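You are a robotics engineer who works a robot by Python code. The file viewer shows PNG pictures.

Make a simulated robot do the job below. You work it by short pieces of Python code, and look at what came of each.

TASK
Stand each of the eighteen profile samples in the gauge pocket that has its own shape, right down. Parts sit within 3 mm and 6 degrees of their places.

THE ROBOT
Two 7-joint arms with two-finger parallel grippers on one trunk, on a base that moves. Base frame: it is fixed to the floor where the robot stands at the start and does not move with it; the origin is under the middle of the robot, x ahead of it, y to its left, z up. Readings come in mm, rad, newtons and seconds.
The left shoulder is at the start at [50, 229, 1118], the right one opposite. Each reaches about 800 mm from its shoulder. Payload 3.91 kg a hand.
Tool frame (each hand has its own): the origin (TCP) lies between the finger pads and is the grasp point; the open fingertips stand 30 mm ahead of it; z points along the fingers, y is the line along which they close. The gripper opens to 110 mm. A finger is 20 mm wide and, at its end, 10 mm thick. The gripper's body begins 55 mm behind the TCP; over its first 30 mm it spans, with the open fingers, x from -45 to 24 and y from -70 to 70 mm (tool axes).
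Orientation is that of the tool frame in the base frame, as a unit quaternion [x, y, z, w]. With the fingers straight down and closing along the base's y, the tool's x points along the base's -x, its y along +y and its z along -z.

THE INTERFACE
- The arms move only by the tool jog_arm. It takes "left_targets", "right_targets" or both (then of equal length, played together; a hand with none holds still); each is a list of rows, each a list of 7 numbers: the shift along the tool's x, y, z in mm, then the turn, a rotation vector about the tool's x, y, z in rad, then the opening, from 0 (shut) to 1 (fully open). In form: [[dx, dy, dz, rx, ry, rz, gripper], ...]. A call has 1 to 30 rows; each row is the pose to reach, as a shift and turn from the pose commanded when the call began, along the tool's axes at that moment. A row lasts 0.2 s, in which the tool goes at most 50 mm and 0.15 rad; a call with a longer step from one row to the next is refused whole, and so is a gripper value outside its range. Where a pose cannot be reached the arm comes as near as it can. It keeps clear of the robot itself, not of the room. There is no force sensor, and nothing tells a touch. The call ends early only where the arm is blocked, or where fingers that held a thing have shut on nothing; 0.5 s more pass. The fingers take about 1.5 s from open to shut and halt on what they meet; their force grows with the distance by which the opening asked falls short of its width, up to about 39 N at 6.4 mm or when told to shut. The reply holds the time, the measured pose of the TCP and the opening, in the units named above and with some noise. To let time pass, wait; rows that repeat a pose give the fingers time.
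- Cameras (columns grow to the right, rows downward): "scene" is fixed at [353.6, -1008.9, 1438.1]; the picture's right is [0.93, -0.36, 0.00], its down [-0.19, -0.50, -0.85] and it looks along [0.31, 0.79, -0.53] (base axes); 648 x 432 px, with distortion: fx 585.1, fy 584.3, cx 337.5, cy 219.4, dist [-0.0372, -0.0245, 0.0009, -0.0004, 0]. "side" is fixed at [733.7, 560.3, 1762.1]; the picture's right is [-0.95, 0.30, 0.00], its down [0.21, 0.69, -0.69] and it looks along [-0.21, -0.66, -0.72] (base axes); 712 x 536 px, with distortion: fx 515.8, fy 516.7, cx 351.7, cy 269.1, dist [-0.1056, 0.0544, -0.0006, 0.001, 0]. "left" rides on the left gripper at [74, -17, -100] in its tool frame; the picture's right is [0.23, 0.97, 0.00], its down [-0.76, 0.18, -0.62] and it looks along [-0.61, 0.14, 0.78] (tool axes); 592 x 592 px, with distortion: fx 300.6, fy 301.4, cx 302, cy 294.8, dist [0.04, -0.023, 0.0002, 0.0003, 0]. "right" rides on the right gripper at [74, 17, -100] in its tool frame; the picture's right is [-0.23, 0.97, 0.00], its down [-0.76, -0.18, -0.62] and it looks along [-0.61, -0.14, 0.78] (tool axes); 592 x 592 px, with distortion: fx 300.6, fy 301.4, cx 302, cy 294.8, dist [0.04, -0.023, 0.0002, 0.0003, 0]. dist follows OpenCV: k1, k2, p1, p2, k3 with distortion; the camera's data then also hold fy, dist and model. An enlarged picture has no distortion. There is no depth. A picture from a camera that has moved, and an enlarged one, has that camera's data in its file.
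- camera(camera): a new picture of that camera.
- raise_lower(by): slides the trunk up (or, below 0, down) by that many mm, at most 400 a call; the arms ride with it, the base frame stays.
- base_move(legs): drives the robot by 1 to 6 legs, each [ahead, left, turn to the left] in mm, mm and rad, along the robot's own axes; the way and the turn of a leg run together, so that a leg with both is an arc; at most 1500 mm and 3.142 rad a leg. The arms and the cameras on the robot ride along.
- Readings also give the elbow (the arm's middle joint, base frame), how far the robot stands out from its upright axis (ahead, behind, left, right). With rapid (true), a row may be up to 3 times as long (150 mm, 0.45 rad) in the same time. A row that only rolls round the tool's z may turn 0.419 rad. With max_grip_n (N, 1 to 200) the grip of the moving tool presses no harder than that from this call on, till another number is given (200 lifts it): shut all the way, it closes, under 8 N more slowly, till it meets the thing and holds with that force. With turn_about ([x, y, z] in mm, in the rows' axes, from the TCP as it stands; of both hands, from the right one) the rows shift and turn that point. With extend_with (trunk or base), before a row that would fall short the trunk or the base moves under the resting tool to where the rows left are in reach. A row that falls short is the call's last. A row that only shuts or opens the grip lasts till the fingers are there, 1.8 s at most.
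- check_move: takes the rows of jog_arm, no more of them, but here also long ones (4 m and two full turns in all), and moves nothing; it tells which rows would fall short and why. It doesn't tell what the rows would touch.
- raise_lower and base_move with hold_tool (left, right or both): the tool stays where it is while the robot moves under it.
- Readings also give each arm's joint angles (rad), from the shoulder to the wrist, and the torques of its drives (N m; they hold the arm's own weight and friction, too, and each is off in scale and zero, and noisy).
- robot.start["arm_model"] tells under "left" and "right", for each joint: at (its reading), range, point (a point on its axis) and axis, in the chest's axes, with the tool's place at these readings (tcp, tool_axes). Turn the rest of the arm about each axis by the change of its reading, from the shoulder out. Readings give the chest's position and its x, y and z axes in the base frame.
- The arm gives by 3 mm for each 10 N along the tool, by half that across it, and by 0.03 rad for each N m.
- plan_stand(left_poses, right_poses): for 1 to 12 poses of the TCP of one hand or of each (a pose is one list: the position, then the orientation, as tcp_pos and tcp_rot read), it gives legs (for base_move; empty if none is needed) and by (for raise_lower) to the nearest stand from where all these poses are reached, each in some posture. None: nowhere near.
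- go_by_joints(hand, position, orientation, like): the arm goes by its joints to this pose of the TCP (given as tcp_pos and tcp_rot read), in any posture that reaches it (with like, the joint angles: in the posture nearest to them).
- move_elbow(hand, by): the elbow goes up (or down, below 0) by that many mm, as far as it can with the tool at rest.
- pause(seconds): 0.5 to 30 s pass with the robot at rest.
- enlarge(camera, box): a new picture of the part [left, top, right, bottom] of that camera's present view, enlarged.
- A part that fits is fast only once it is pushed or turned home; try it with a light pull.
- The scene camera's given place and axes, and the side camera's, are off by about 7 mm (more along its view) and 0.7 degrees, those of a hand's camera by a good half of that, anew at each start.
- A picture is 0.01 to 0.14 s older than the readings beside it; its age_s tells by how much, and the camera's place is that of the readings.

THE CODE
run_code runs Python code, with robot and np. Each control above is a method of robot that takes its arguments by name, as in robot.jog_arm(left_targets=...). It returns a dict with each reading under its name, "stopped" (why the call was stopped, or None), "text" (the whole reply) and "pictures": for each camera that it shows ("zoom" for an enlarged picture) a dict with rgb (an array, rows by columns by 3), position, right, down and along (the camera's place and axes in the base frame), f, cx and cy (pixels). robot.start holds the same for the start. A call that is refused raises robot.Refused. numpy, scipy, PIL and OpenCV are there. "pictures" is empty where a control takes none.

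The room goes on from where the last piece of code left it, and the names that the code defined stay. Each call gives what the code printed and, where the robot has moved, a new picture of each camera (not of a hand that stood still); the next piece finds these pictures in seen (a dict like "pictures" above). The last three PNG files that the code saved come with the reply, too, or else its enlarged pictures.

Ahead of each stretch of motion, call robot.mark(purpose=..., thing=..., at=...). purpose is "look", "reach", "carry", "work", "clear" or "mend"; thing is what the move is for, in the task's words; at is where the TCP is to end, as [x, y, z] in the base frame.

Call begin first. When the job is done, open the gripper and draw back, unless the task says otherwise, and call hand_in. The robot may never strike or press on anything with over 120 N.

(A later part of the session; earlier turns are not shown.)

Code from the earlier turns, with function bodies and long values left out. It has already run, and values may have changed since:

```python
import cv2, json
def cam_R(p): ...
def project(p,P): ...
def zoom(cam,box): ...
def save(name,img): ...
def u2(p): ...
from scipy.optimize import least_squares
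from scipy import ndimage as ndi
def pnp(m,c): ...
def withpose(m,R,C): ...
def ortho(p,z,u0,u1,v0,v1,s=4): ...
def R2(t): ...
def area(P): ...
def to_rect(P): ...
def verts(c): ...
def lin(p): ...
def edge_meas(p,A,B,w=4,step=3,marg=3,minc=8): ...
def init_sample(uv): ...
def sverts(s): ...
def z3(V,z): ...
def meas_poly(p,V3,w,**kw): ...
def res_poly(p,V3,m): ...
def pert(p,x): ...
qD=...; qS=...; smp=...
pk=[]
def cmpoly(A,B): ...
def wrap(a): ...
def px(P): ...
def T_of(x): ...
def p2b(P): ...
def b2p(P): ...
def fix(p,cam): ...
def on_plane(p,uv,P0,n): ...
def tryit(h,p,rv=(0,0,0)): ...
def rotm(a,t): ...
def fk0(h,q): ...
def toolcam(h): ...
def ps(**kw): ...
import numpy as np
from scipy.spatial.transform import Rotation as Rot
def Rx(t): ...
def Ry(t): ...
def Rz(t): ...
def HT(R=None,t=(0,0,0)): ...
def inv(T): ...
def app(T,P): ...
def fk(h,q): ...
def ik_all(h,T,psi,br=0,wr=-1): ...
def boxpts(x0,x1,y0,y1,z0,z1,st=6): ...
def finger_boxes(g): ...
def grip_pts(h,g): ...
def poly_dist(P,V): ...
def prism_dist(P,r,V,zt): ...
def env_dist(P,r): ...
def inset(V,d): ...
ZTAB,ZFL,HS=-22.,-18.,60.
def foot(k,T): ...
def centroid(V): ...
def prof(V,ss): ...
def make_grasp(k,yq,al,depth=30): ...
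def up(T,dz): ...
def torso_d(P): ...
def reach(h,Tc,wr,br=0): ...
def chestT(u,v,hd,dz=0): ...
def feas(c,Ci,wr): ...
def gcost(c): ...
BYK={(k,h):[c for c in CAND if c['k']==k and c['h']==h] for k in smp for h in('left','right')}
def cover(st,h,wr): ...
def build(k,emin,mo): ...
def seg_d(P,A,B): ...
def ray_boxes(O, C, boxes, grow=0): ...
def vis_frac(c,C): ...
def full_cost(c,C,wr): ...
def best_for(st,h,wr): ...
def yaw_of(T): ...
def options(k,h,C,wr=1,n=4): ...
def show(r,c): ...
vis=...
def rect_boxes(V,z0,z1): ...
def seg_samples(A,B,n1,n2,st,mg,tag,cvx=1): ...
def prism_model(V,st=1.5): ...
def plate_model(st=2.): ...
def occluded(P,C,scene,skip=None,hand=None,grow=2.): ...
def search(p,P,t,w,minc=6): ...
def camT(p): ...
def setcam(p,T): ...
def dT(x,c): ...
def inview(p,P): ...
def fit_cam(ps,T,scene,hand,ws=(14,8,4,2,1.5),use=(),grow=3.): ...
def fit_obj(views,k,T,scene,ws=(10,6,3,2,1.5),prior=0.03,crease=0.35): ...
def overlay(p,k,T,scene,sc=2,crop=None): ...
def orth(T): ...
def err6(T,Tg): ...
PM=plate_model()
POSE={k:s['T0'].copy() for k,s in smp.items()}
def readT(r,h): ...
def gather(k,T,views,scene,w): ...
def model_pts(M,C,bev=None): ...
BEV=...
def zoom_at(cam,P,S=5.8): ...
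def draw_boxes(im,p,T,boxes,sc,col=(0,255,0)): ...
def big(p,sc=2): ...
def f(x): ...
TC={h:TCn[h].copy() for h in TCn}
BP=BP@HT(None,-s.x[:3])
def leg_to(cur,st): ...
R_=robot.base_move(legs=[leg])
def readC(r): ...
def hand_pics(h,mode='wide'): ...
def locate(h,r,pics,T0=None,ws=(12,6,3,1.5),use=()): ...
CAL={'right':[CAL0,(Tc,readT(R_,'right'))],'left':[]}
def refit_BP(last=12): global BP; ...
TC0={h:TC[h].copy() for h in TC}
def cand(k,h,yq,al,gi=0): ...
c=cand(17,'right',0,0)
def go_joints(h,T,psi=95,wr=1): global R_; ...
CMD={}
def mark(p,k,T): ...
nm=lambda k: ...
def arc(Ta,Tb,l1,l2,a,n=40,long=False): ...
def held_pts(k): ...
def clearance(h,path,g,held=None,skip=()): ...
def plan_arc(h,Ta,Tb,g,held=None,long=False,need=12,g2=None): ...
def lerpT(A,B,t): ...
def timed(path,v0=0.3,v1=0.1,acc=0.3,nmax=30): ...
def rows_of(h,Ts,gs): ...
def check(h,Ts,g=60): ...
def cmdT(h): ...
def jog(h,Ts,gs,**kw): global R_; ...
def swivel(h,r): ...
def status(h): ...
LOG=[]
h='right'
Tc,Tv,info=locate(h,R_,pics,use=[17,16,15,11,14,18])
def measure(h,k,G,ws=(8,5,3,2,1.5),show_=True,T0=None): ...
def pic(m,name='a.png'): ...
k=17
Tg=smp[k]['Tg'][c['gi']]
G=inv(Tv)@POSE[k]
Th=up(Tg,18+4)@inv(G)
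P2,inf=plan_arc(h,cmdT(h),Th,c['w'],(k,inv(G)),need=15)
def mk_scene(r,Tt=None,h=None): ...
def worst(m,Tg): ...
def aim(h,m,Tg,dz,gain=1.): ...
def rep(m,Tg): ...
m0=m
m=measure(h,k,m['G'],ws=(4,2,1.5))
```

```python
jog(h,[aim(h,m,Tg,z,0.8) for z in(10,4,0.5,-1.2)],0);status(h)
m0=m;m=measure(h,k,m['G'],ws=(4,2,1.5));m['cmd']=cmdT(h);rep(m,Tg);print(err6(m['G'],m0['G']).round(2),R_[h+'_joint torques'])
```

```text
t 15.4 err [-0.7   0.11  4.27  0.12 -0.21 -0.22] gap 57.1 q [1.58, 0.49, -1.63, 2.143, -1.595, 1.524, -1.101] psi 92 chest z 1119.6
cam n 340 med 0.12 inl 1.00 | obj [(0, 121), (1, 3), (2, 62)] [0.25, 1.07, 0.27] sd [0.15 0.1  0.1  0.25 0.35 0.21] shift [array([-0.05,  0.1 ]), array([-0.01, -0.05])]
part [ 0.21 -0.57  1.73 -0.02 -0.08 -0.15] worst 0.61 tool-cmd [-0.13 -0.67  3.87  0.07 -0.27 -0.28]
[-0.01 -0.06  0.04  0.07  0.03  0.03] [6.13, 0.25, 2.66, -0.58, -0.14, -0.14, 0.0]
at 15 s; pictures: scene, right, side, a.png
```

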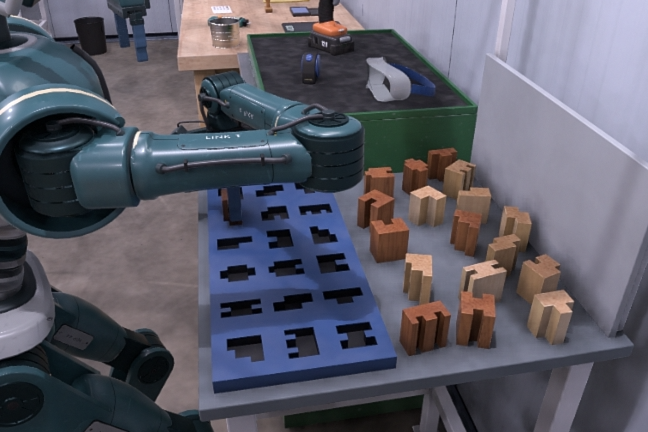

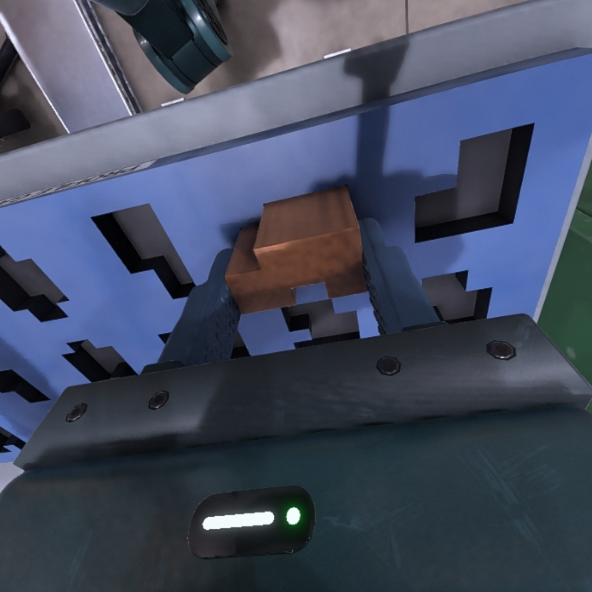

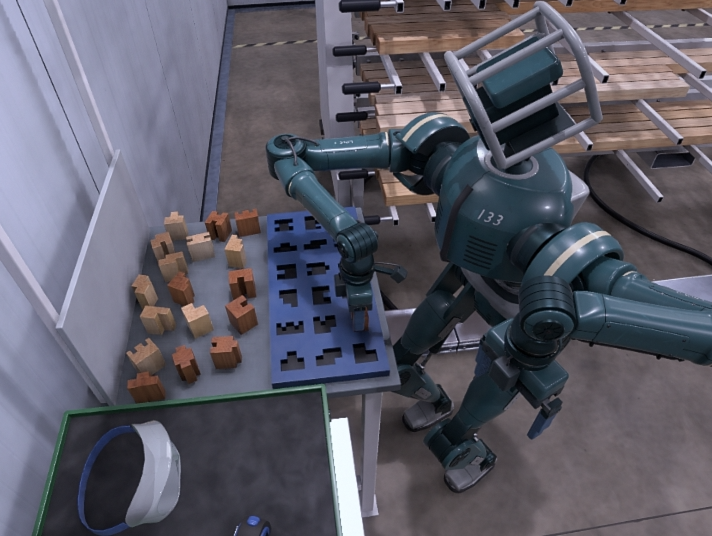

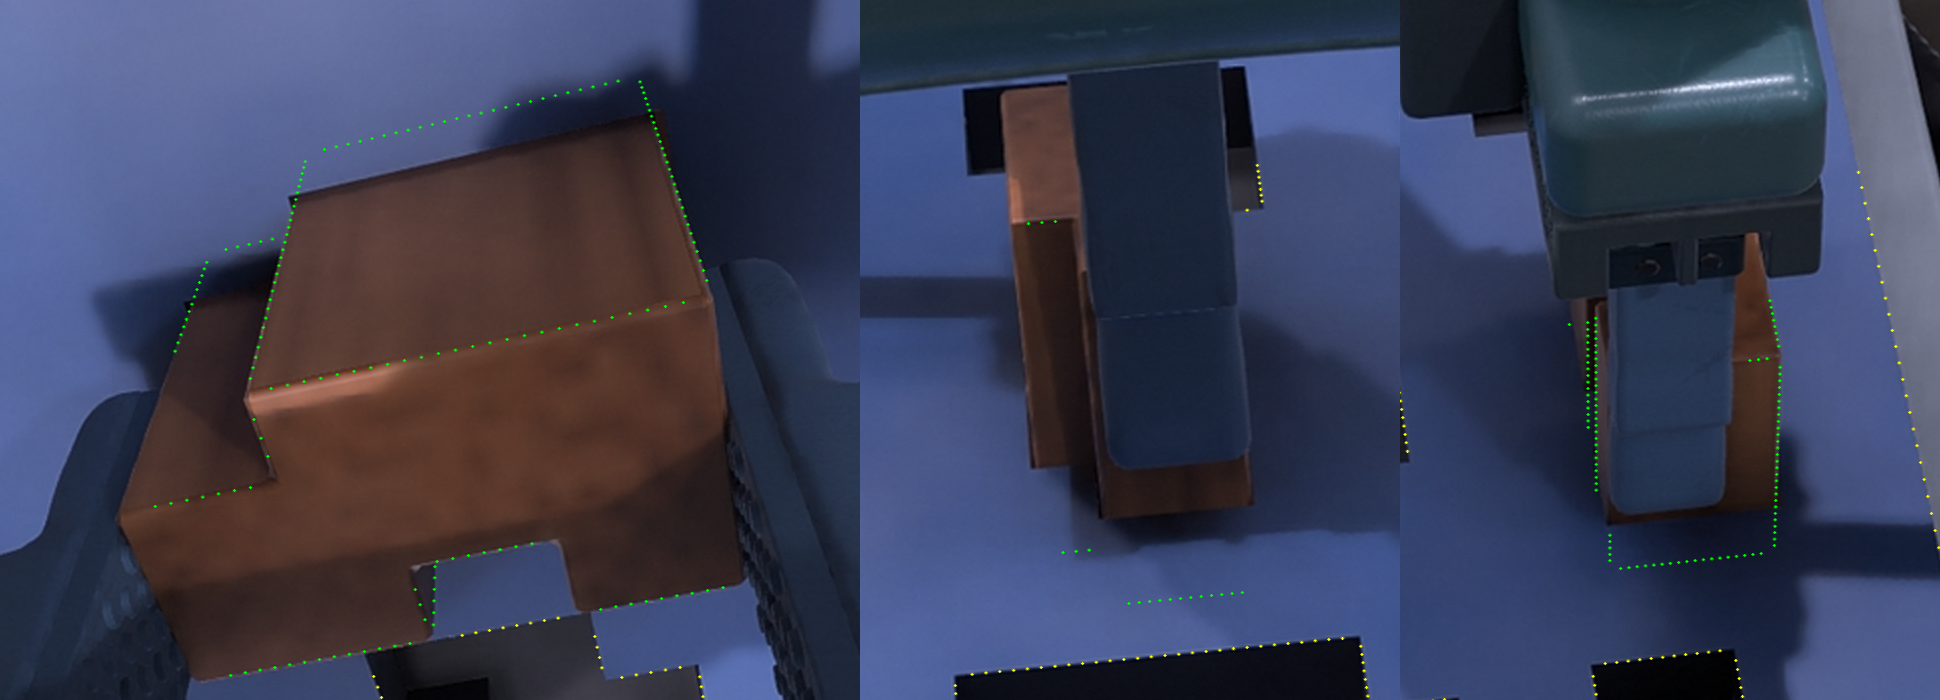

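```python
for p in(qS,qD):
    out=[]
    for i in(0,1,6,7,8):
        V=pk[i]['V']+pk[i]['xy'];y=V[:,1].max() if p is qS else V[:,1].min();xs=V[abs(V[:,1]-y)<.2,0];xm=xs.mean()+(5 if i==1 else -8 if i==8 else 0)
        zs=np.arange(-22,-10,0.1);P=np.stack([np.stack([np.full_like(zs,xm+dx),np.full_like(zs,y),zs],-1) for dx in(-3,-1,1,3)]);uv=project(p,P).astype(np.float32)
        I=cv2.remap(lin(p),uv[...,0],uv[...,1],cv2.INTER_CUBIC).mean((0,2));out.append(zs[np.abs(np.gradient(ndi.gaussian_filter1d(I,3))).argmax()].round(1))
    print(out)
C0=readC(LOG[-1][2])
for hh,Tcm,r in LOG:
    C=C0.copy();C[2,3]=r['chest position'][2]
    print(err6(inv(BP)@C@fk(hh,r[hh+'_joint angles'])[0],Tcm).round(2),r['chest position'])
```

```text
[np.float64(-15.8), np.float64(-15.8), np.float64(-15.8), np.float64(-15.7), np.float64(-15.8)]
[np.float64(-15.8), np.float64(-15.8), np.float64(-15.8), np.float64(-15.8), np.float64(-15.7)]
[-0.64 -0.8   0.69 -0.19  0.12  0.08] [184.4, -123.8, 1117.4]
[-0.64 -0.8   0.69 -0.19  0.12  0.08] [184.3, -123.8, 1117.4]
[-0.38 -0.05  0.22  0.08 -0.12  0.01] [182.5, -123.3, 1119.4]
[-0.52  0.14  0.45  0.15 -0.15 -0.03] [182.6, -123.3, 1119.3]
[-0.96 -0.12  0.89  0.11 -0.22 -0.15] [182.5, -123.3, 1119.3]
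[-0.18 -0.41  3.98  0.08 -0.29 -0.31] [182.0, -123.4, 1119.6]
at 15 s; pictures: none, as the robot has not moved
```

```python
ZFL=-16.
for s in smp.values():
    for T in s['Tg']: T[2,3]=ZFL
for key,L in BYK.items():
    for x in L: x['Tq']=smp[x['k']]['Tg'][x['gi']]@x['G']
DONE=[];HOV=3.5
def plan_next(h,c,g_rel,mo=12,long=False,long2=False,stop=0,need=12):
    k=c['k'];Ta=up(cmdT(h),1.)
    P1,i1=plan_arc(h,Ta,c['Tp'],g_rel,None,long,g2=c['w']+mo)
    dmin=(clearance(h,P1[:5],g_rel,skip=DONE[-1:]).min(),clearance(h,P1[-5:],c['w']+mo,skip=[k]).min())
    P2,i2=plan_arc(h,c['Tp'],up(c['Tq'],16+HOV),c['w'],(k,c['G']),long2,need=need)
    d2=(clearance(h,P2[:5],c['w'],(k,c['G'])).min(),clearance(h,[c['Tq']],c['w']+10,skip=[k]).min())
    print('arcs',i1,i2,'rows',len(timed(P1)),len(timed(P2)),'clear',np.round(dmin,1),np.round(d2,1))
    t=check(h,P1[4:-4:4]+[P1[-5],P1[-1]]+P2[4:-4:3]+[P2[-1],c['Tq']]);print(t)
    return P1,t.startswith('every row')
DONE.append(17);cprev=c
c=cand(13,h,2,30)
P1,ok=plan_next(h,c,cprev['w']+10)
```

```text
arcs (48, 48, np.float64(16.2)) (60, 26, np.float64(12.2)) rows 14 25 clear [11.1 24.9] [23.9 12. ]
right hand would fall short: row 26, 27, 28 (row 26: joint 6, 7 at its end (1 is at the shoulder); short by 3.0 mm and 1.449 rad; another posture of the arm reaches the last pose; with extend_with the robot looks for a place from which the rows are in reach)
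at 15 s; pictures: scene, side
```

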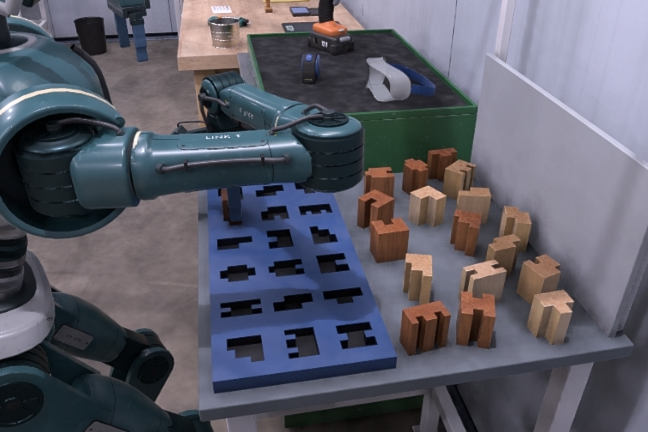

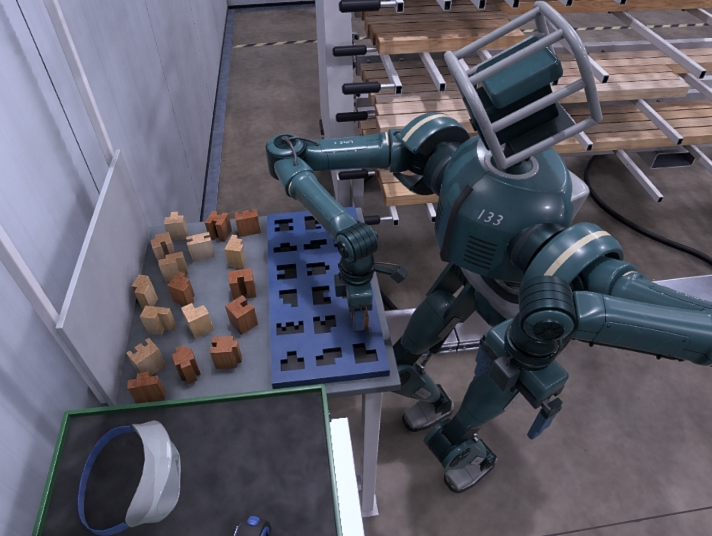

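```python
def rows_of(h,Ts,gs):
    Ci=inv(CMD[h]);gs=np.broadcast_to(gs,len(Ts));R=[];pv=np.zeros(3)
    for T,g in zip(Ts,gs):
        D=Ci@BP@T;rv=Rot.from_matrix(D[:3,:3]).as_rotvec();n=np.linalg.norm(rv)
        if n>1e-6 and np.linalg.norm(rv*(1-2*np.pi/n)-pv)<np.linalg.norm(rv-pv): rv=rv*(1-2*np.pi/n)
        pv=rv;R.append([*map(float,D[:3,3]),*map(float,rv),float(np.clip(g/110,0,1))])
    return R
P1,ok=plan_next(h,c,cprev['w']+10)
def qpath(h,P,psi=93):
    Ci=inv(inv(BP)@readC(R_));return np.array([np.r_[(r:=ik_all(h,Ci@T,np.radians([psi]),0,1))[0][0],r[3]] for T in P])
P2,_=plan_arc(h,c['Tp'],up(c['Tq'],16+HOV),c['w'],(13,c['G']));print(qpath(h,P2[::4]).round(2))
```

```text
arcs (48, 48, np.float64(16.2)) (60, 26, np.float64(12.2)) rows 14 25 clear [11.1 24.9] [23.9 12. ]
every row is in reach
[[  1.51   0.29  -1.63   0.65  -2.01   1.22  -2.03 591.  ]
 [  1.61   0.3   -1.63   0.67  -1.97   1.31  -2.07 589.29]
 [  1.63   0.32  -1.62   0.75  -1.99   1.38  -1.94 582.54]
 [  1.65   0.35  -1.62   0.9   -2.02   1.56  -1.64 567.  ]
 [  1.66   0.36  -1.62   1.03  -1.98   1.79  -1.23 549.99]
 [  1.67   0.37  -1.61   1.16  -1.83   2.01  -0.74 532.44]
 [  1.67   0.42  -1.61   1.31  -1.55   2.12  -0.13 508.33]
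 [  1.68   0.52  -1.61   1.51  -1.25   2.06   0.48 471.85]
 [  1.68   0.65  -1.62   1.74  -1.05   1.89   0.99 424.52]
 [  1.68   0.76  -1.63   1.95  -0.98   1.68   1.35 376.2 ]
 [  1.67   0.84  -1.64   2.09  -0.99   1.54   1.57 341.13]
 [  1.63   0.85  -1.65   2.13  -1.03   1.48   1.62 331.81]]
at 15 s; pictures: scene, side
```

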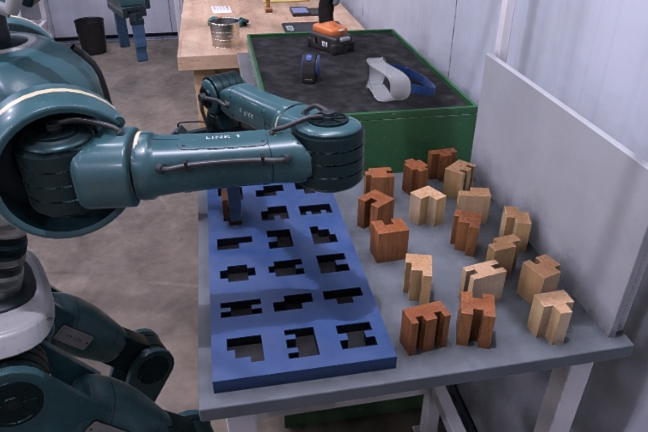

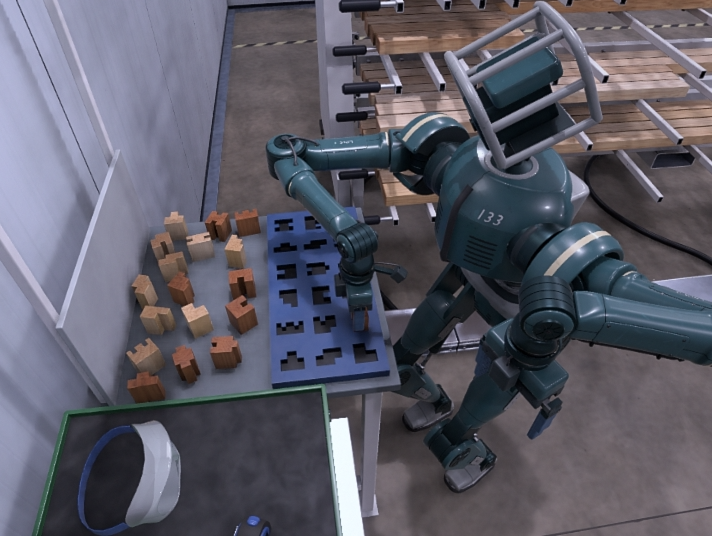

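```python
def near(P,r=230,ex=None): return [j for j in POSE if j!=ex and np.linalg.norm(POSE[j][:2,3]-P[:2])<r]
def release_and_reach(h,cprev,c,P1,mo=12,rel=10,stop=0):
    g=cprev['w']+rel
    mark('clear',nm(cprev['k']),P1[4]);jog(h,[cmdT(h)],g)
    mark('reach',nm(c['k']),c['Tp'])
    if stop: P1=P1[:-4]+[up(c['Tp'],stop)]
    Ts=timed(P1);z0=P1[0][2,3];gs=[];sw=False
    for T in Ts:
        gs.append(c['w']+mo if sw else g);sw=sw or T[2,3]>z0+42
    jog(h,Ts,gs);status(h)
    return at_grasp(h,c)
def at_grasp(h,c):
    pics=hand_pics(h);Tc,Tv,info=locate(h,R_,pics,use=near(c['Tp'][:3,3]),ws=(8,5,3,1.5))
    e=err6(Tv,c['Tp']);print('cam n',info['n'],'med %.2f inl %.2f'%(info['med'],info['inl']),info['sd'].round(2),'tool-grasp',e.round(2),'tool-read',err6(Tv,inv(BP)@readT(R_,h)).round(2))
    if info['inl']>0.7 and info['sd'].max()<0.5: CAL[h].append((Tc,readT(R_,h)))
    return Tv,info
POSE[17]=smp[17]['Tg'][0].copy()
# the held sample sits centred between the pads: refine the camera's sideways offset
dy=err6(m['G'],inv(cprev['G']))[1];print(dy);TC[h]=HT(None,[0,-dy,0])@TC[h];TC0[h]=TC[h].copy()
Tv,info=release_and_reach(h,cprev,c,P1)
```

```text
-0.24872780817676698
t 19.4 err [-0.46 -0.81 -0.68  0.07  0.32 -0.1 ] gap 44.0 q [1.536, 0.298, -1.702, 0.661, -1.946, 1.203, -2.021] psi 97 chest z 1117.1
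cam n 304 med 0.21 inl 0.81 [0.03 0.02 0.05 0.03 0.04 0.02] tool-grasp [-0.47 -1.46 -1.47 -0.06  0.32 -0.13] tool-read [-0.02 -0.64 -0.79 -0.12 -0.   -0.03]
at 19 s; pictures: scene, right, side, 147_zoom.png, 148_zoom.png
```

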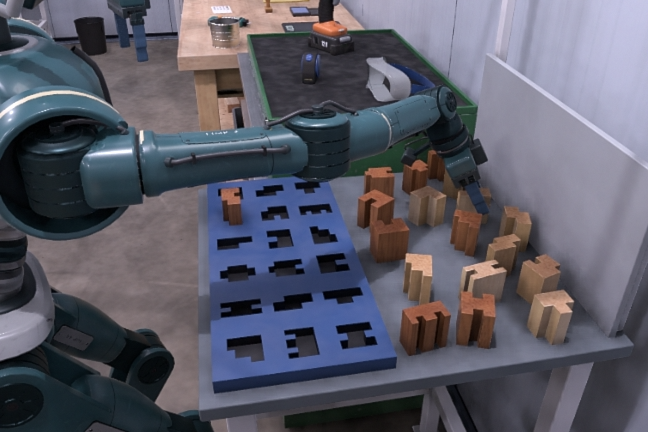

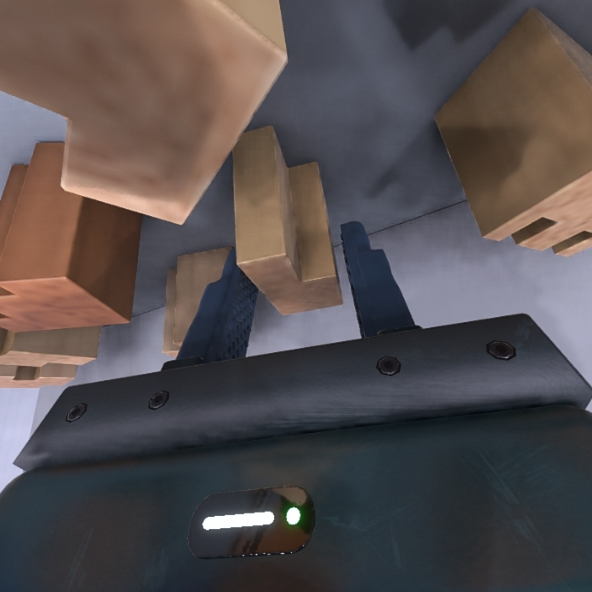

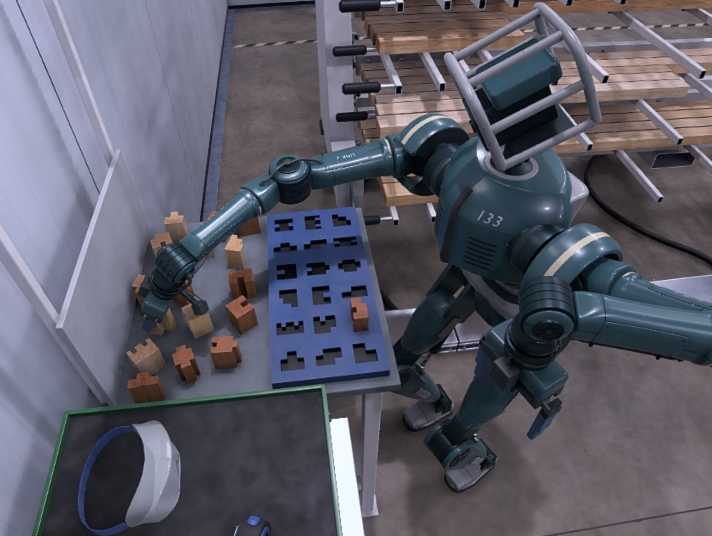

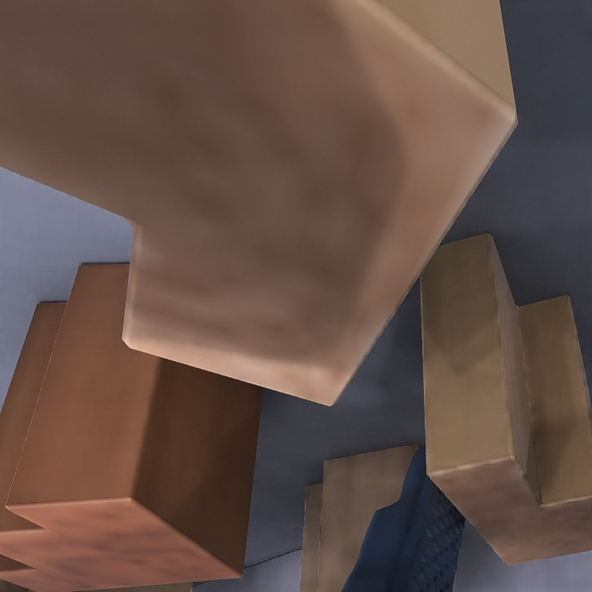

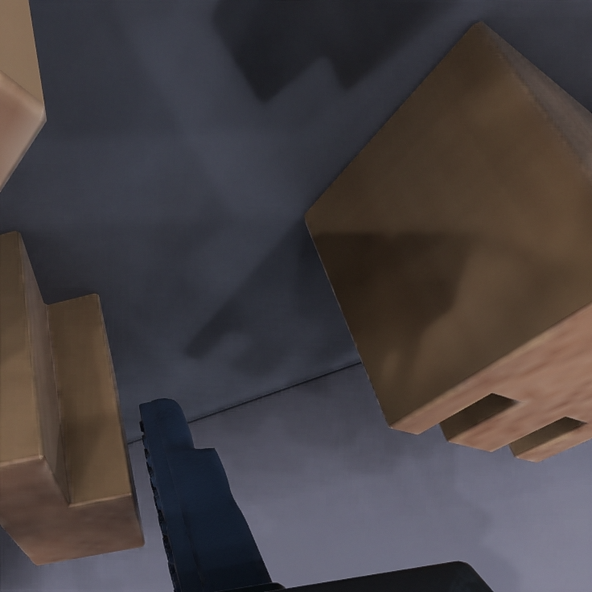

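```python
def grip_and_carry(h,c,Tv,long=False,need=12,bias=(0,0,0)):
    k=c['k'];Tg=smp[k]['Tg'][c['gi']];Gn=inv(c['G']);G=inv(Tv)@POSE[k]
    D=G@inv(Gn);p=np.array([0,0,15.]);d=app(D,p)-p;rv=Rot.from_matrix(D[:3,:3]).as_rotvec();G=dT([d[0],0,d[2],0,rv[1]*100,0],p)@Gn
    Th=up(Tg,16+HOV)@inv(G);Th[:3,3]-=bias
    P2,inf=plan_arc(h,cmdT(h),Th,c['w'],(k,inv(G)),long,need=need);Ts=timed(P2)
    t=check(h,Ts+[c['Tq']])
    if not t.startswith('every'): raise RuntimeError(t)
    jog(h,[cmdT(h)],0);g=R_[h+'_finger_gap']
    if abs(g-(c['w']-1))>2: status(h);raise RuntimeError('gap %s'%g)
    mark('carry',nm(k),c['Tq']);jog(h,Ts,0);status(h)
    m=measure(h,k,G);m['cmd']=cmdT(h);m['Tg']=Tg;rep(m,Tg);print('G',err6(m['G'],G).round(2))
    if m['ic']['inl']>0.7: CAL[h].append((m['Tc'],readT(R_,h)))
    HIST.append((h,m['cmd'],m['Tv'],m['T'],{a:b for a,b in R_.items() if a!='pictures'}))
    return m
def cross(m):
    for idx in([0],[1,2],[0,1],[0,2]):
        try: T,io=fit_obj([m['views'][i] for i in idx],m['k'],m['T'],m['sc'],ws=(2,1.5));print(idx,err6(T,m['Tg']).round(2),io['med'],io['sd'].round(2))
        except Exception as e: print(idx,'none')
def step(h,m,zs,gain=1.,add=(0,0)):
    Tg=m['Tg'];Ts=[aim(h,m,Tg,z,gain) for z in zs]
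    for T in Ts: T[:2,3]+=add
    jog(h,Ts,0);status(h)
    n=measure(h,m['k'],m['G'],ws=(4,2,1.5));n['cmd']=cmdT(h);n['Tg']=Tg;rep(n,Tg);print('slip',err6(n['G'],m['G']).round(2),R_[h+'_joint torques'])
    HIST.append((h,n['cmd'],n['Tv'],n['T'],{a:b for a,b in R_.items() if a!='pictures'}))
    return n
HIST=[]
m=grip_and_carry(h,c,Tv);cross(m)
```

```text
t 25.7 err [ 0.55 -0.52  0.7  -0.2   0.05  0.22] gap 31.2 q [1.976, 0.761, -2.115, 2.128, -0.892, 1.218, 1.449] psi 112 chest z 1117.6
cam n 348 med 0.14 inl 0.87 | obj [(0, 108), (1, 51), (2, 132)] [0.66, 0.12, 0.11] sd [0.07 0.07 0.04 0.21 0.16 0.18] shift [array([-0.23, -0.12]), array([-0.  , -0.17])]
part [ 0.58 -0.61 18.39 -0.09 -0.26  0.16] worst 0.69 tool-cmd [ 0.76 -0.8  -0.85 -0.02  0.09  0.09]
G [ 0.06 -0.2   0.27 -0.1   0.36 -0.02]
[0] [ 0.93 -0.93 18.78 -0.26 -0.36  0.27] [0.17] [0.16 0.08 0.1  0.19 0.3  0.29]
[1, 2] [ 0.62 -0.57 18.35  0.05 -0.3   0.1 ] [0.1, 0.08] [0.08 0.09 0.04 0.4  0.17 0.31]
[0, 1] [ 0.67 -1.03 18.61 -0.39 -0.08  0.67] [0.33, 0.12] [0.12 0.09 0.07 0.21 0.28 0.35]
[0, 2] [ 0.54 -0.4  18.57  0.07 -0.17 -0.12] [0.39, 0.09] [0.09 0.08 0.06 0.2  0.2  0.25]
at 26 s; pictures: scene, right, side, a.png
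```

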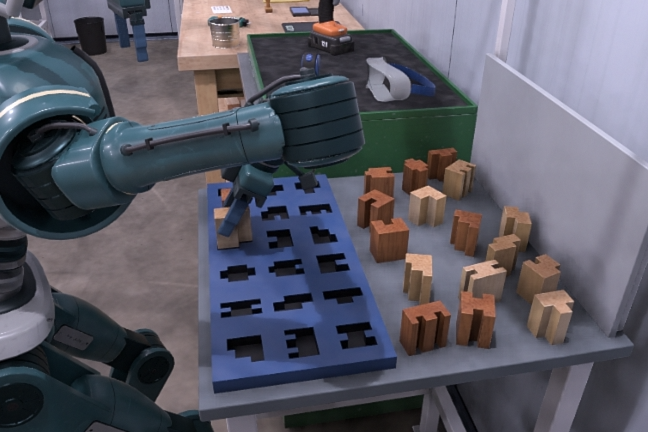

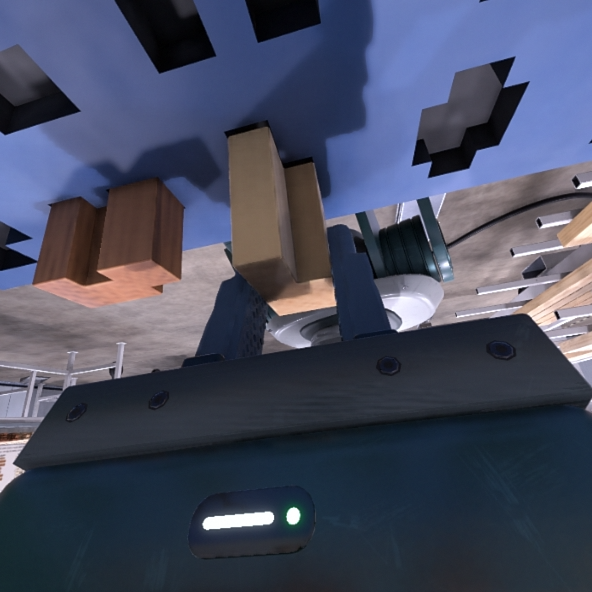

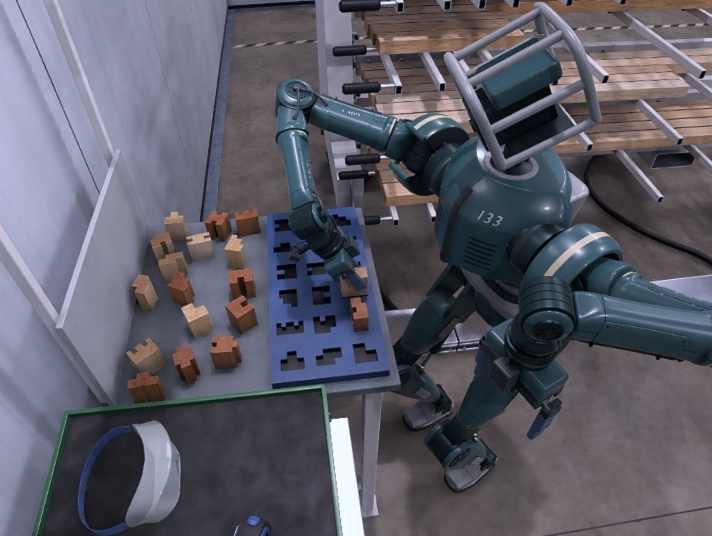

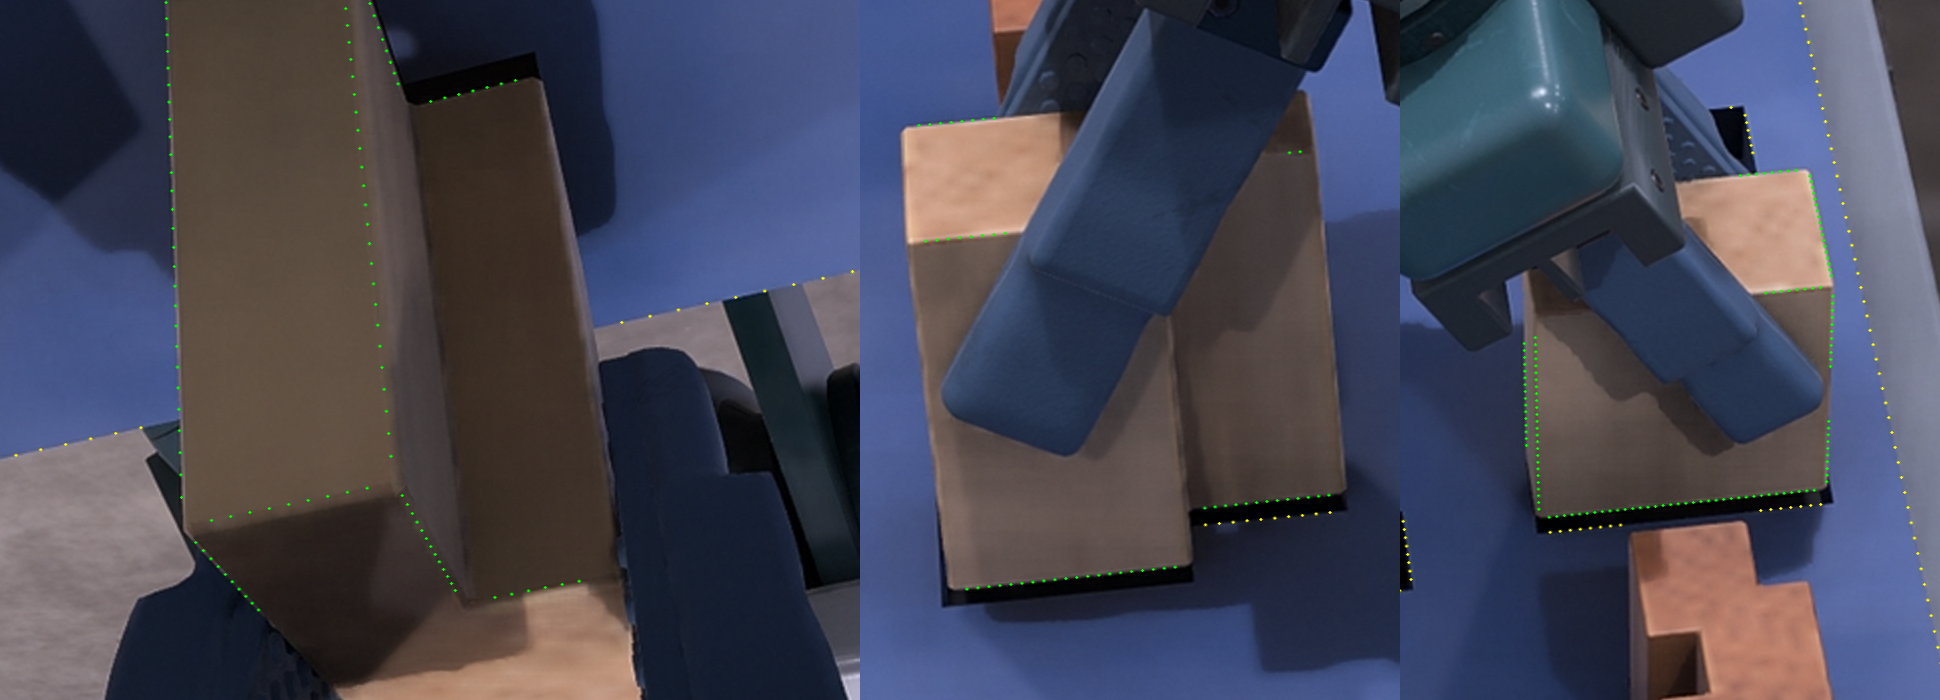

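```python
def tie(v,ctr,sc):
    P,t=PM[:,:3],PM[:,3:6];m=inview(v,P)&(np.linalg.norm(P-ctr,axis=1)<170);P,t=P[m],t[m]
    if len(P)<40: return None
    m=~occluded(P,v['position'],sc,None,None,4)
    if m.sum()<40: return None
    P,t=P[m],t[m];ok,uv,n,g=search(v,P,t,2,25)
    if ok.sum()<30: return None
    r=((uv-project(v,P))*n).sum(1)[ok];s=least_squares(lambda x:np.r_[n[ok]@x-r,x],np.zeros(2),loss='cauchy',f_scale=0.3);v['cx']+=s.x[0];v['cy']+=s.x[1];return s.x.round(2)
def measure(h,k,G,ws=(8,5,3,2,1.5),show_=True,T0=None):
    Tt=inv(BP)@readT(R_,h) if T0 is None else T0
    POSE[k]=Tt@G;ctr=POSE[k][:3,3]+[0,0,30]
    fx=[zoom_at('scene',ctr),zoom_at('side',ctr)]
    raw=setcam(dict(robot.start['pictures'][h]),TC[h]);uv=project(raw,app(G,np.vstack([z3(smp[k]['B'],0),z3(smp[k]['B'],HS)])));cc=(uv.max(0)+uv.min(0))/2;w=max(130,np.ptp(uv,axis=0).max()/2+25)
    pics=hand_pics(h)+[dict(zoom(h,np.clip([cc[0]-w,cc[1]-w,cc[0]+w,cc[1]+w],0,592)),hand=h)]
    Tc,Tv,ic=locate(h,R_,pics[:2],T0=Tt,ws=(10,6,3,1.5))
    Ts=Tv@G;sc=mk_scene(R_,Tv,h);sc['S'][k]=Ts
    for v in fx: tie(v,ctr,sc)
    views=[setcam(pics[2],Tc)]+fx
    T,io=fit_obj(views,k,Ts,sc,ws=ws);POSE[k]=T;sc['S'][k]=T
    m=dict(T=T,Tv=Tv,Tc=Tc,G=inv(Tv)@T,views=views,sc=sc,io=io,ic=ic,k=k,pics=pics)
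    print('cam n',ic['n'],'med %.2f inl %.2f'%(ic['med'],ic['inl']),'| obj',io['n'],io['med'],'sd',io['sd'].round(2))
    if show_: pic(m)
    return m
def remeasure(h,m):
    n=measure(h,m['k'],m['G'],ws=(4,2,1.5));n['cmd']=cmdT(h);n['Tg']=m['Tg'];rep(n,n['Tg']);return n
Tc_,Tv_,ic_=locate(h,R_,m['pics'][:2],ws=(10,6,3,1.5));print('old pictures, plate only',err6(Tv_,m['cmd']).round(2),ic_)
m=remeasure(h,m);cross(m)
```

```text
old pictures, plate only [ 0.7  -0.9  -0.99 -0.03  0.15  0.12] {'n': 234, 'med': np.float64(0.09534684317292708), 'inl': np.float64(0.8974358974358975), 'sd': array([0.04914331, 0.0556487 , 0.07891583, 0.02241496, 0.05295828, 0.02577141])}
cam n 239 med 0.10 inl 0.89 | obj [(0, 111), (1, 51), (2, 133)] [0.46, 0.11, 0.14] sd [0.06 0.06 0.04 0.19 0.16 0.18]
part [ 0.54 -0.61 18.38  0.02 -0.22  0.07] worst 0.64 tool-cmd [ 0.7  -0.88 -1.   -0.03  0.17  0.12]
[0] [ 0.77 -1.03 18.61 -0.3  -0.31  0.28] [0.19] [0.14 0.08 0.09 0.18 0.3  0.28]
[1, 2] [ 0.63 -0.57 18.35  0.04 -0.28  0.12] [0.1, 0.08] [0.08 0.09 0.04 0.4  0.17 0.32]
[0, 1] [ 0.77 -1.03 18.6  -0.29 -0.33  0.3 ] [0.18, 0.16] [0.1  0.08 0.06 0.16 0.23 0.25]
[0, 2] [ 0.5  -0.52 18.44  0.05 -0.11 -0.13] [0.32, 0.09] [0.09 0.08 0.06 0.2  0.19 0.24]
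at 26 s; pictures: a.png
```

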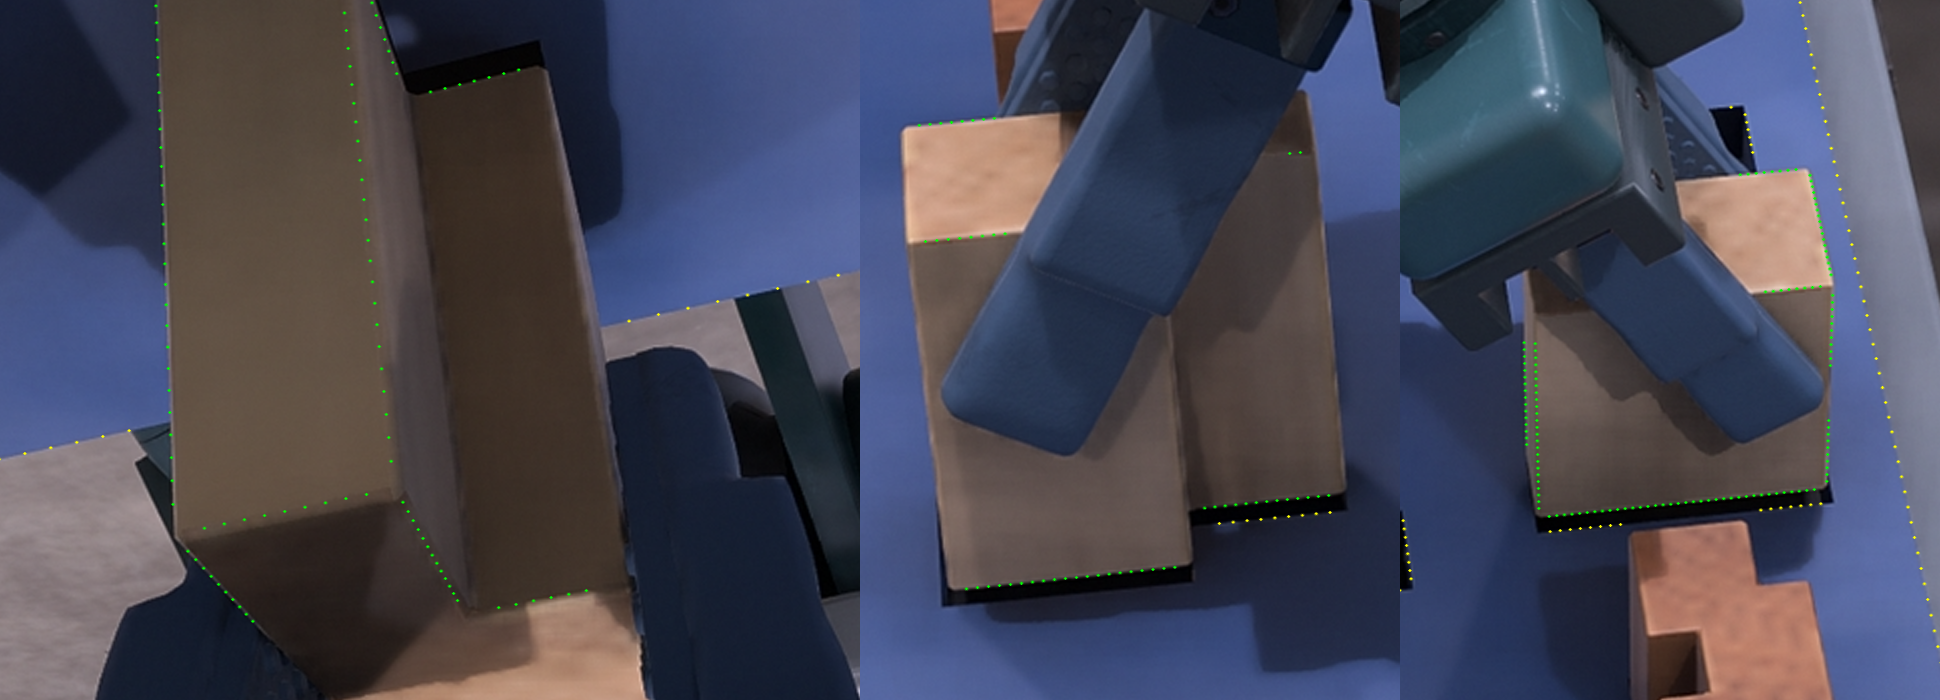

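```python
def model_pts(M,C,bev=None):
    b=BEV if bev is None else bev
    P,t,n1,n2,cv_=M[:,:3],M[:,3:6],M[:,6:9],M[:,9:12],M[:,13];tg=M[:,12].astype(int)
    v=C-P;v=v-t*(v*t).sum(1)[:,None];v/=np.linalg.norm(v,axis=1,keepdims=True);f1=(v*n1).sum(1);f2=(v*n2).sum(1);sil=(f1>0)!=(f2>0)
    m=np.cross(t,v);m*=np.sign((m*(n1+n2)).sum(1))[:,None]
    sh=(1-b[3])*np.minimum(abs(f1),abs(f2))+b[3]*1.707*(abs(f1)+abs(f2)-1)
    Qs=P-m*(b[tg]*sh+b[4])[:,None]
    Qc=np.where((tg==0)[:,None],P-b[5]*n1-b[6]*n2,P-b[7]*(n1+n2))
    thr=0.03 if np.linalg.norm(C)<400 else 0.07
    ok=(cv_>0)&np.where(sil,np.maximum(f1,f2)>thr,np.minimum(f1,f2)>0.1)
    return np.where(sil[:,None],Qs,Qc),sil,ok
src=vis[vis.index('def fit_obj'):vis.index('def overlay')].replace("np.where(sil[i],1,crease)","np.where(sil[i],1,np.where(M[i,12]==0,crease,0.15)*(0.5 if p.get('hand') else 1))")
exec(src)
T,io=fit_obj(m['views'],13,m['T'],m['sc'],ws=(4,2,1.5));m['T']=T;m['G']=inv(m['Tv'])@T;rep(m,m['Tg']);print(io['n'],io['med']);cross(m)
save('a.png',overlay(m['views'][0],13,T,m['sc'],2))
```

```text
part [ 0.65 -0.89 18.47 -0.3  -0.33  0.18] worst 0.98 tool-cmd [ 0.7  -0.88 -1.   -0.03  0.17  0.12]
[(0, 132), (1, 141), (2, 141)] [0.34, 0.24, 0.47]
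[0] [ 0.78 -0.95 18.61 -0.24 -0.34  0.18] [0.2] [0.14 0.04 0.09 0.17 0.3  0.21]
[1, 2] [ 0.67 -0.56 18.35  0.09 -0.35  0.04] [0.2, 0.11] [0.05 0.09 0.04 0.38 0.12 0.24]
[0, 1] [ 0.74 -0.96 18.57 -0.29 -0.44  0.09] [0.2, 0.17] [0.06 0.04 0.04 0.15 0.14 0.17]
[0, 2] [ 0.51 -0.92 18.32 -0.46 -0.15  0.18] [0.41, 0.32] [0.07 0.04 0.06 0.18 0.18 0.18]
at 26 s; pictures: a.png
```

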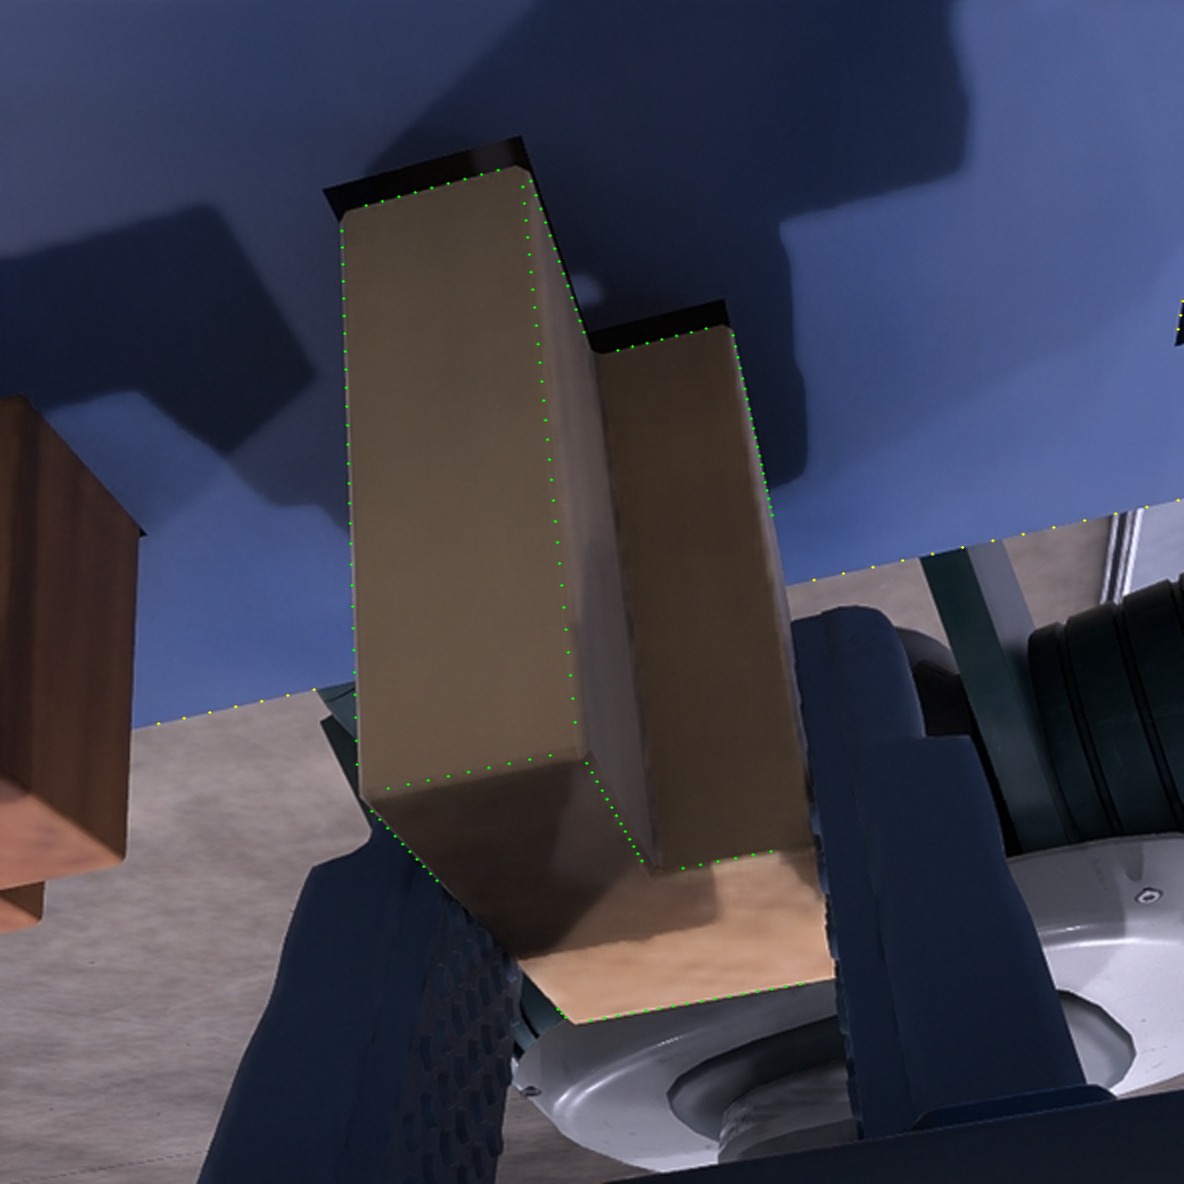

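```python
v=m['views'][0];V=pk[9]['V']+pk[9]['xy'];print(((project(v,z3(V,0))+.5)*2-.5).round(1))
P,t=PM[:,:3],PM[:,3:6]
for v in m['views']+[setcam(p,m['Tc']) for p in m['pics'][:2]]:
    i=np.where(inview(v,P))[0];i=i[~occluded(P[i],v['position'],m['sc'],None,v.get('hand'),1)];ok,uv,n,g=search(v,P[i],t[i],2,12);r=((uv-project(v,P[i]))*n).sum(1)
    o=[]
    for j in np.unique(PM[i,12]):
        s=[]
        for d in([1,0],[-1,0],[0,1],[0,-1]):
            mm=ok&(PM[i,12]==j)&(t[i,:2]@d>.9);s.append('%.2f'%np.median(r[mm]) if mm.sum()>3 else '-')
        o.append((int(j),' '.join(s)))
    print(round(v['f']),o)
for d,r in zip(io['D'],io['R']):
    M=smp[13]['M'][d[5]];keys=np.c_[M[:,12],M[:,6:12],d[7]].round().astype(int)
    print([(kk.tolist(),int(mm.sum()),round(float(np.median(r[mm])),2)) for kk in np.unique(keys,axis=0) if(mm:=(keys==kk).all(1)).any()])
```

```text
[[770.1 518.9]
 [722.7 299.1]
 [586.5 333.2]
 [519.1 136.4]
 [322.9 189.9]
 [519.8 575.6]]
690 [(6, '- - - -'), (9, '- - - -0.39'), (18, '- - - 0.12')]
3371 [(7, '-0.34 - - -'), (9, '- 0.05 - -'), (10, '-0.10 0.10 -0.05 -'), (13, '0.23 -0.17 -0.05 0.04'), (15, '- - 0.08 -'), (16, '- -0.26 - -0.07'), (18, '- - - -0.11')]
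2977 [(3, '- - 0.07 -'), (6, '- - -0.11 -'), (7, '-0.14 - - -'), (9, '-0.19 - - -'), (10, '-0.12 -0.07 0.00 -0.07'), (11, '-0.17 -0.07 -0.13 -'), (13, '- -0.06 -0.11 -0.08'), (14, '- -0.12 -0.07 0.04'), (18, '- - - -0.07')]
532 [(9, '- - - -0.48'), (10, '-0.17 -0.84 -0.10 -'), (13, '- -0.71 -0.03 -'), (15, '- 0.16 0.09 -'), (18, '- - - 0.00')]
536 [(3, '- - - -'), (6, '-0.21 -0.13 0.07 -0.56'), (7, '- - - -'), (9, '- - - -0.39'), (10, '- - -0.05 -'), (18, '- - - 0.04')]
[([0, -1, 0, 0, 0, 0, 1, 1], 16, -0.37), ([0, 0, -1, 0, 0, 0, 1, 0], 8, -0.02), ([0, 0, 1, 0, 0, 0, 1, 1], 13, 0.15), ([0, 1, 0, 0, 0, 0, 1, 0], 8, -0.52), ([1, 0, -1, 0, 0, 0, -1, 1], 33, -0.38), ([1, 1, 0, 0, 0, 0, -1, 1], 16, 0.03), ([2, 0, 1, 0, 1, 0, 0, 1], 27, -0.29), ([2, 1, 0, 0, 0, -1, 0, 0], 11, 1.27)]
[([0, -1, 0, 0, 0, 0, 1, 1], 18, -0.01), ([0, 0, -1, 0, 0, 0, 1, 0], 10, -0.39), ([0, 0, 1, 0, 0, 0, 1, 1], 8, 0.19), ([0, 1, 0, 0, 0, 0, 1, 1], 2, 1.52), ([1, 0, -1, 0, 0, 0, -1, 1], 33, 0.13), ([2, 0, -1, 0, -1, 0, 0, 1], 24, 0.53), ([2, 1, 0, 0, 0, -1, 0, 1], 46, -0.19)]
[([0, -1, 0, 0, 0, 0, 1, 1], 18, 0.08), ([0, 0, -1, 0, 0, 0, 1, 1], 8, 0.36), ([0, 0, 1, 0, 0, 0, 1, 0], 8, -0.04), ([1, 0, 1, 0, 0, 0, -1, 1], 36, -0.66), ([1, 1, 0, 0, 0, 0, -1, 1], 9, 0.01), ([2, -1, 0, 0, 0, 1, 0, 1], 21, 0.16), ([2, 0, 1, 0, 1, 0, 0, 0], 26, -0.04), ([2, 1, 0, 0, 0, -1, 0, 1], 15, -0.09)]
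at 26 s; pictures: none, as the robot has not moved
```

```python
src=src.replace("np.where(sil[i],1,","np.where(sil[i],np.where(M[i,12]==1,0.8 if p.get('hand') else 0.45,1),");exec(src)
T,io=fit_obj(m['views'],13,m['T'],m['sc'],ws=(2,1.5));m['T']=T;m['G']=inv(m['Tv'])@T;rep(m,m['Tg'])
m=step(h,m,[17.2]);cross(m)
```

```text
part [ 0.68 -0.94 18.5  -0.32 -0.36  0.14] worst 1.01 tool-cmd [ 0.7  -0.88 -1.   -0.03  0.17  0.12]
t 26.4 err [ 1.02 -0.91 -0.53 -0.05 -0.01 -0.02] gap 31.2 q [1.97, 0.764, -2.115, 2.126, -0.892, 1.213, 1.447] psi 112 chest z 1117.6
cam n 236 med 0.11 inl 0.88 | obj [(0, 139), (1, 143), (2, 116)] [0.33, 0.44, 0.41] sd [0.06 0.05 0.06 0.18 0.14 0.19]
part [ 0.7  -0.16 17.08 -0.04  0.09 -0.09] worst 0.72 tool-cmd [ 1.32 -1.03 -1.09 -0.    0.06 -0.03]
slip [-0.01  0.04  0.05 -0.08 -0.2  -0.02] [8.48, -0.7, 5.4, -0.49, 0.28, 0.15, 0.11]
[0] [ 0.85 -0.14 17.23  0.14 -0.06 -0.01] [0.21] [0.17 0.06 0.1  0.19 0.33 0.22]
[1, 2] [ 0.77  0.24 16.78  0.53 -0.02 -0.33] [0.31, 0.08] [0.06 0.16 0.07 0.5  0.15 0.32]
[0, 1] [ 0.72 -0.17 17.14  0.08  0.08 -0.06] [0.26, 0.47] [0.08 0.05 0.06 0.17 0.18 0.2 ]
[0, 2] [ 0.73 -0.13 17.15  0.05  0.05 -0.02] [0.26, 0.5] [0.08 0.05 0.06 0.2  0.2  0.22]
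at 26 s; pictures: scene, side, a.png
```

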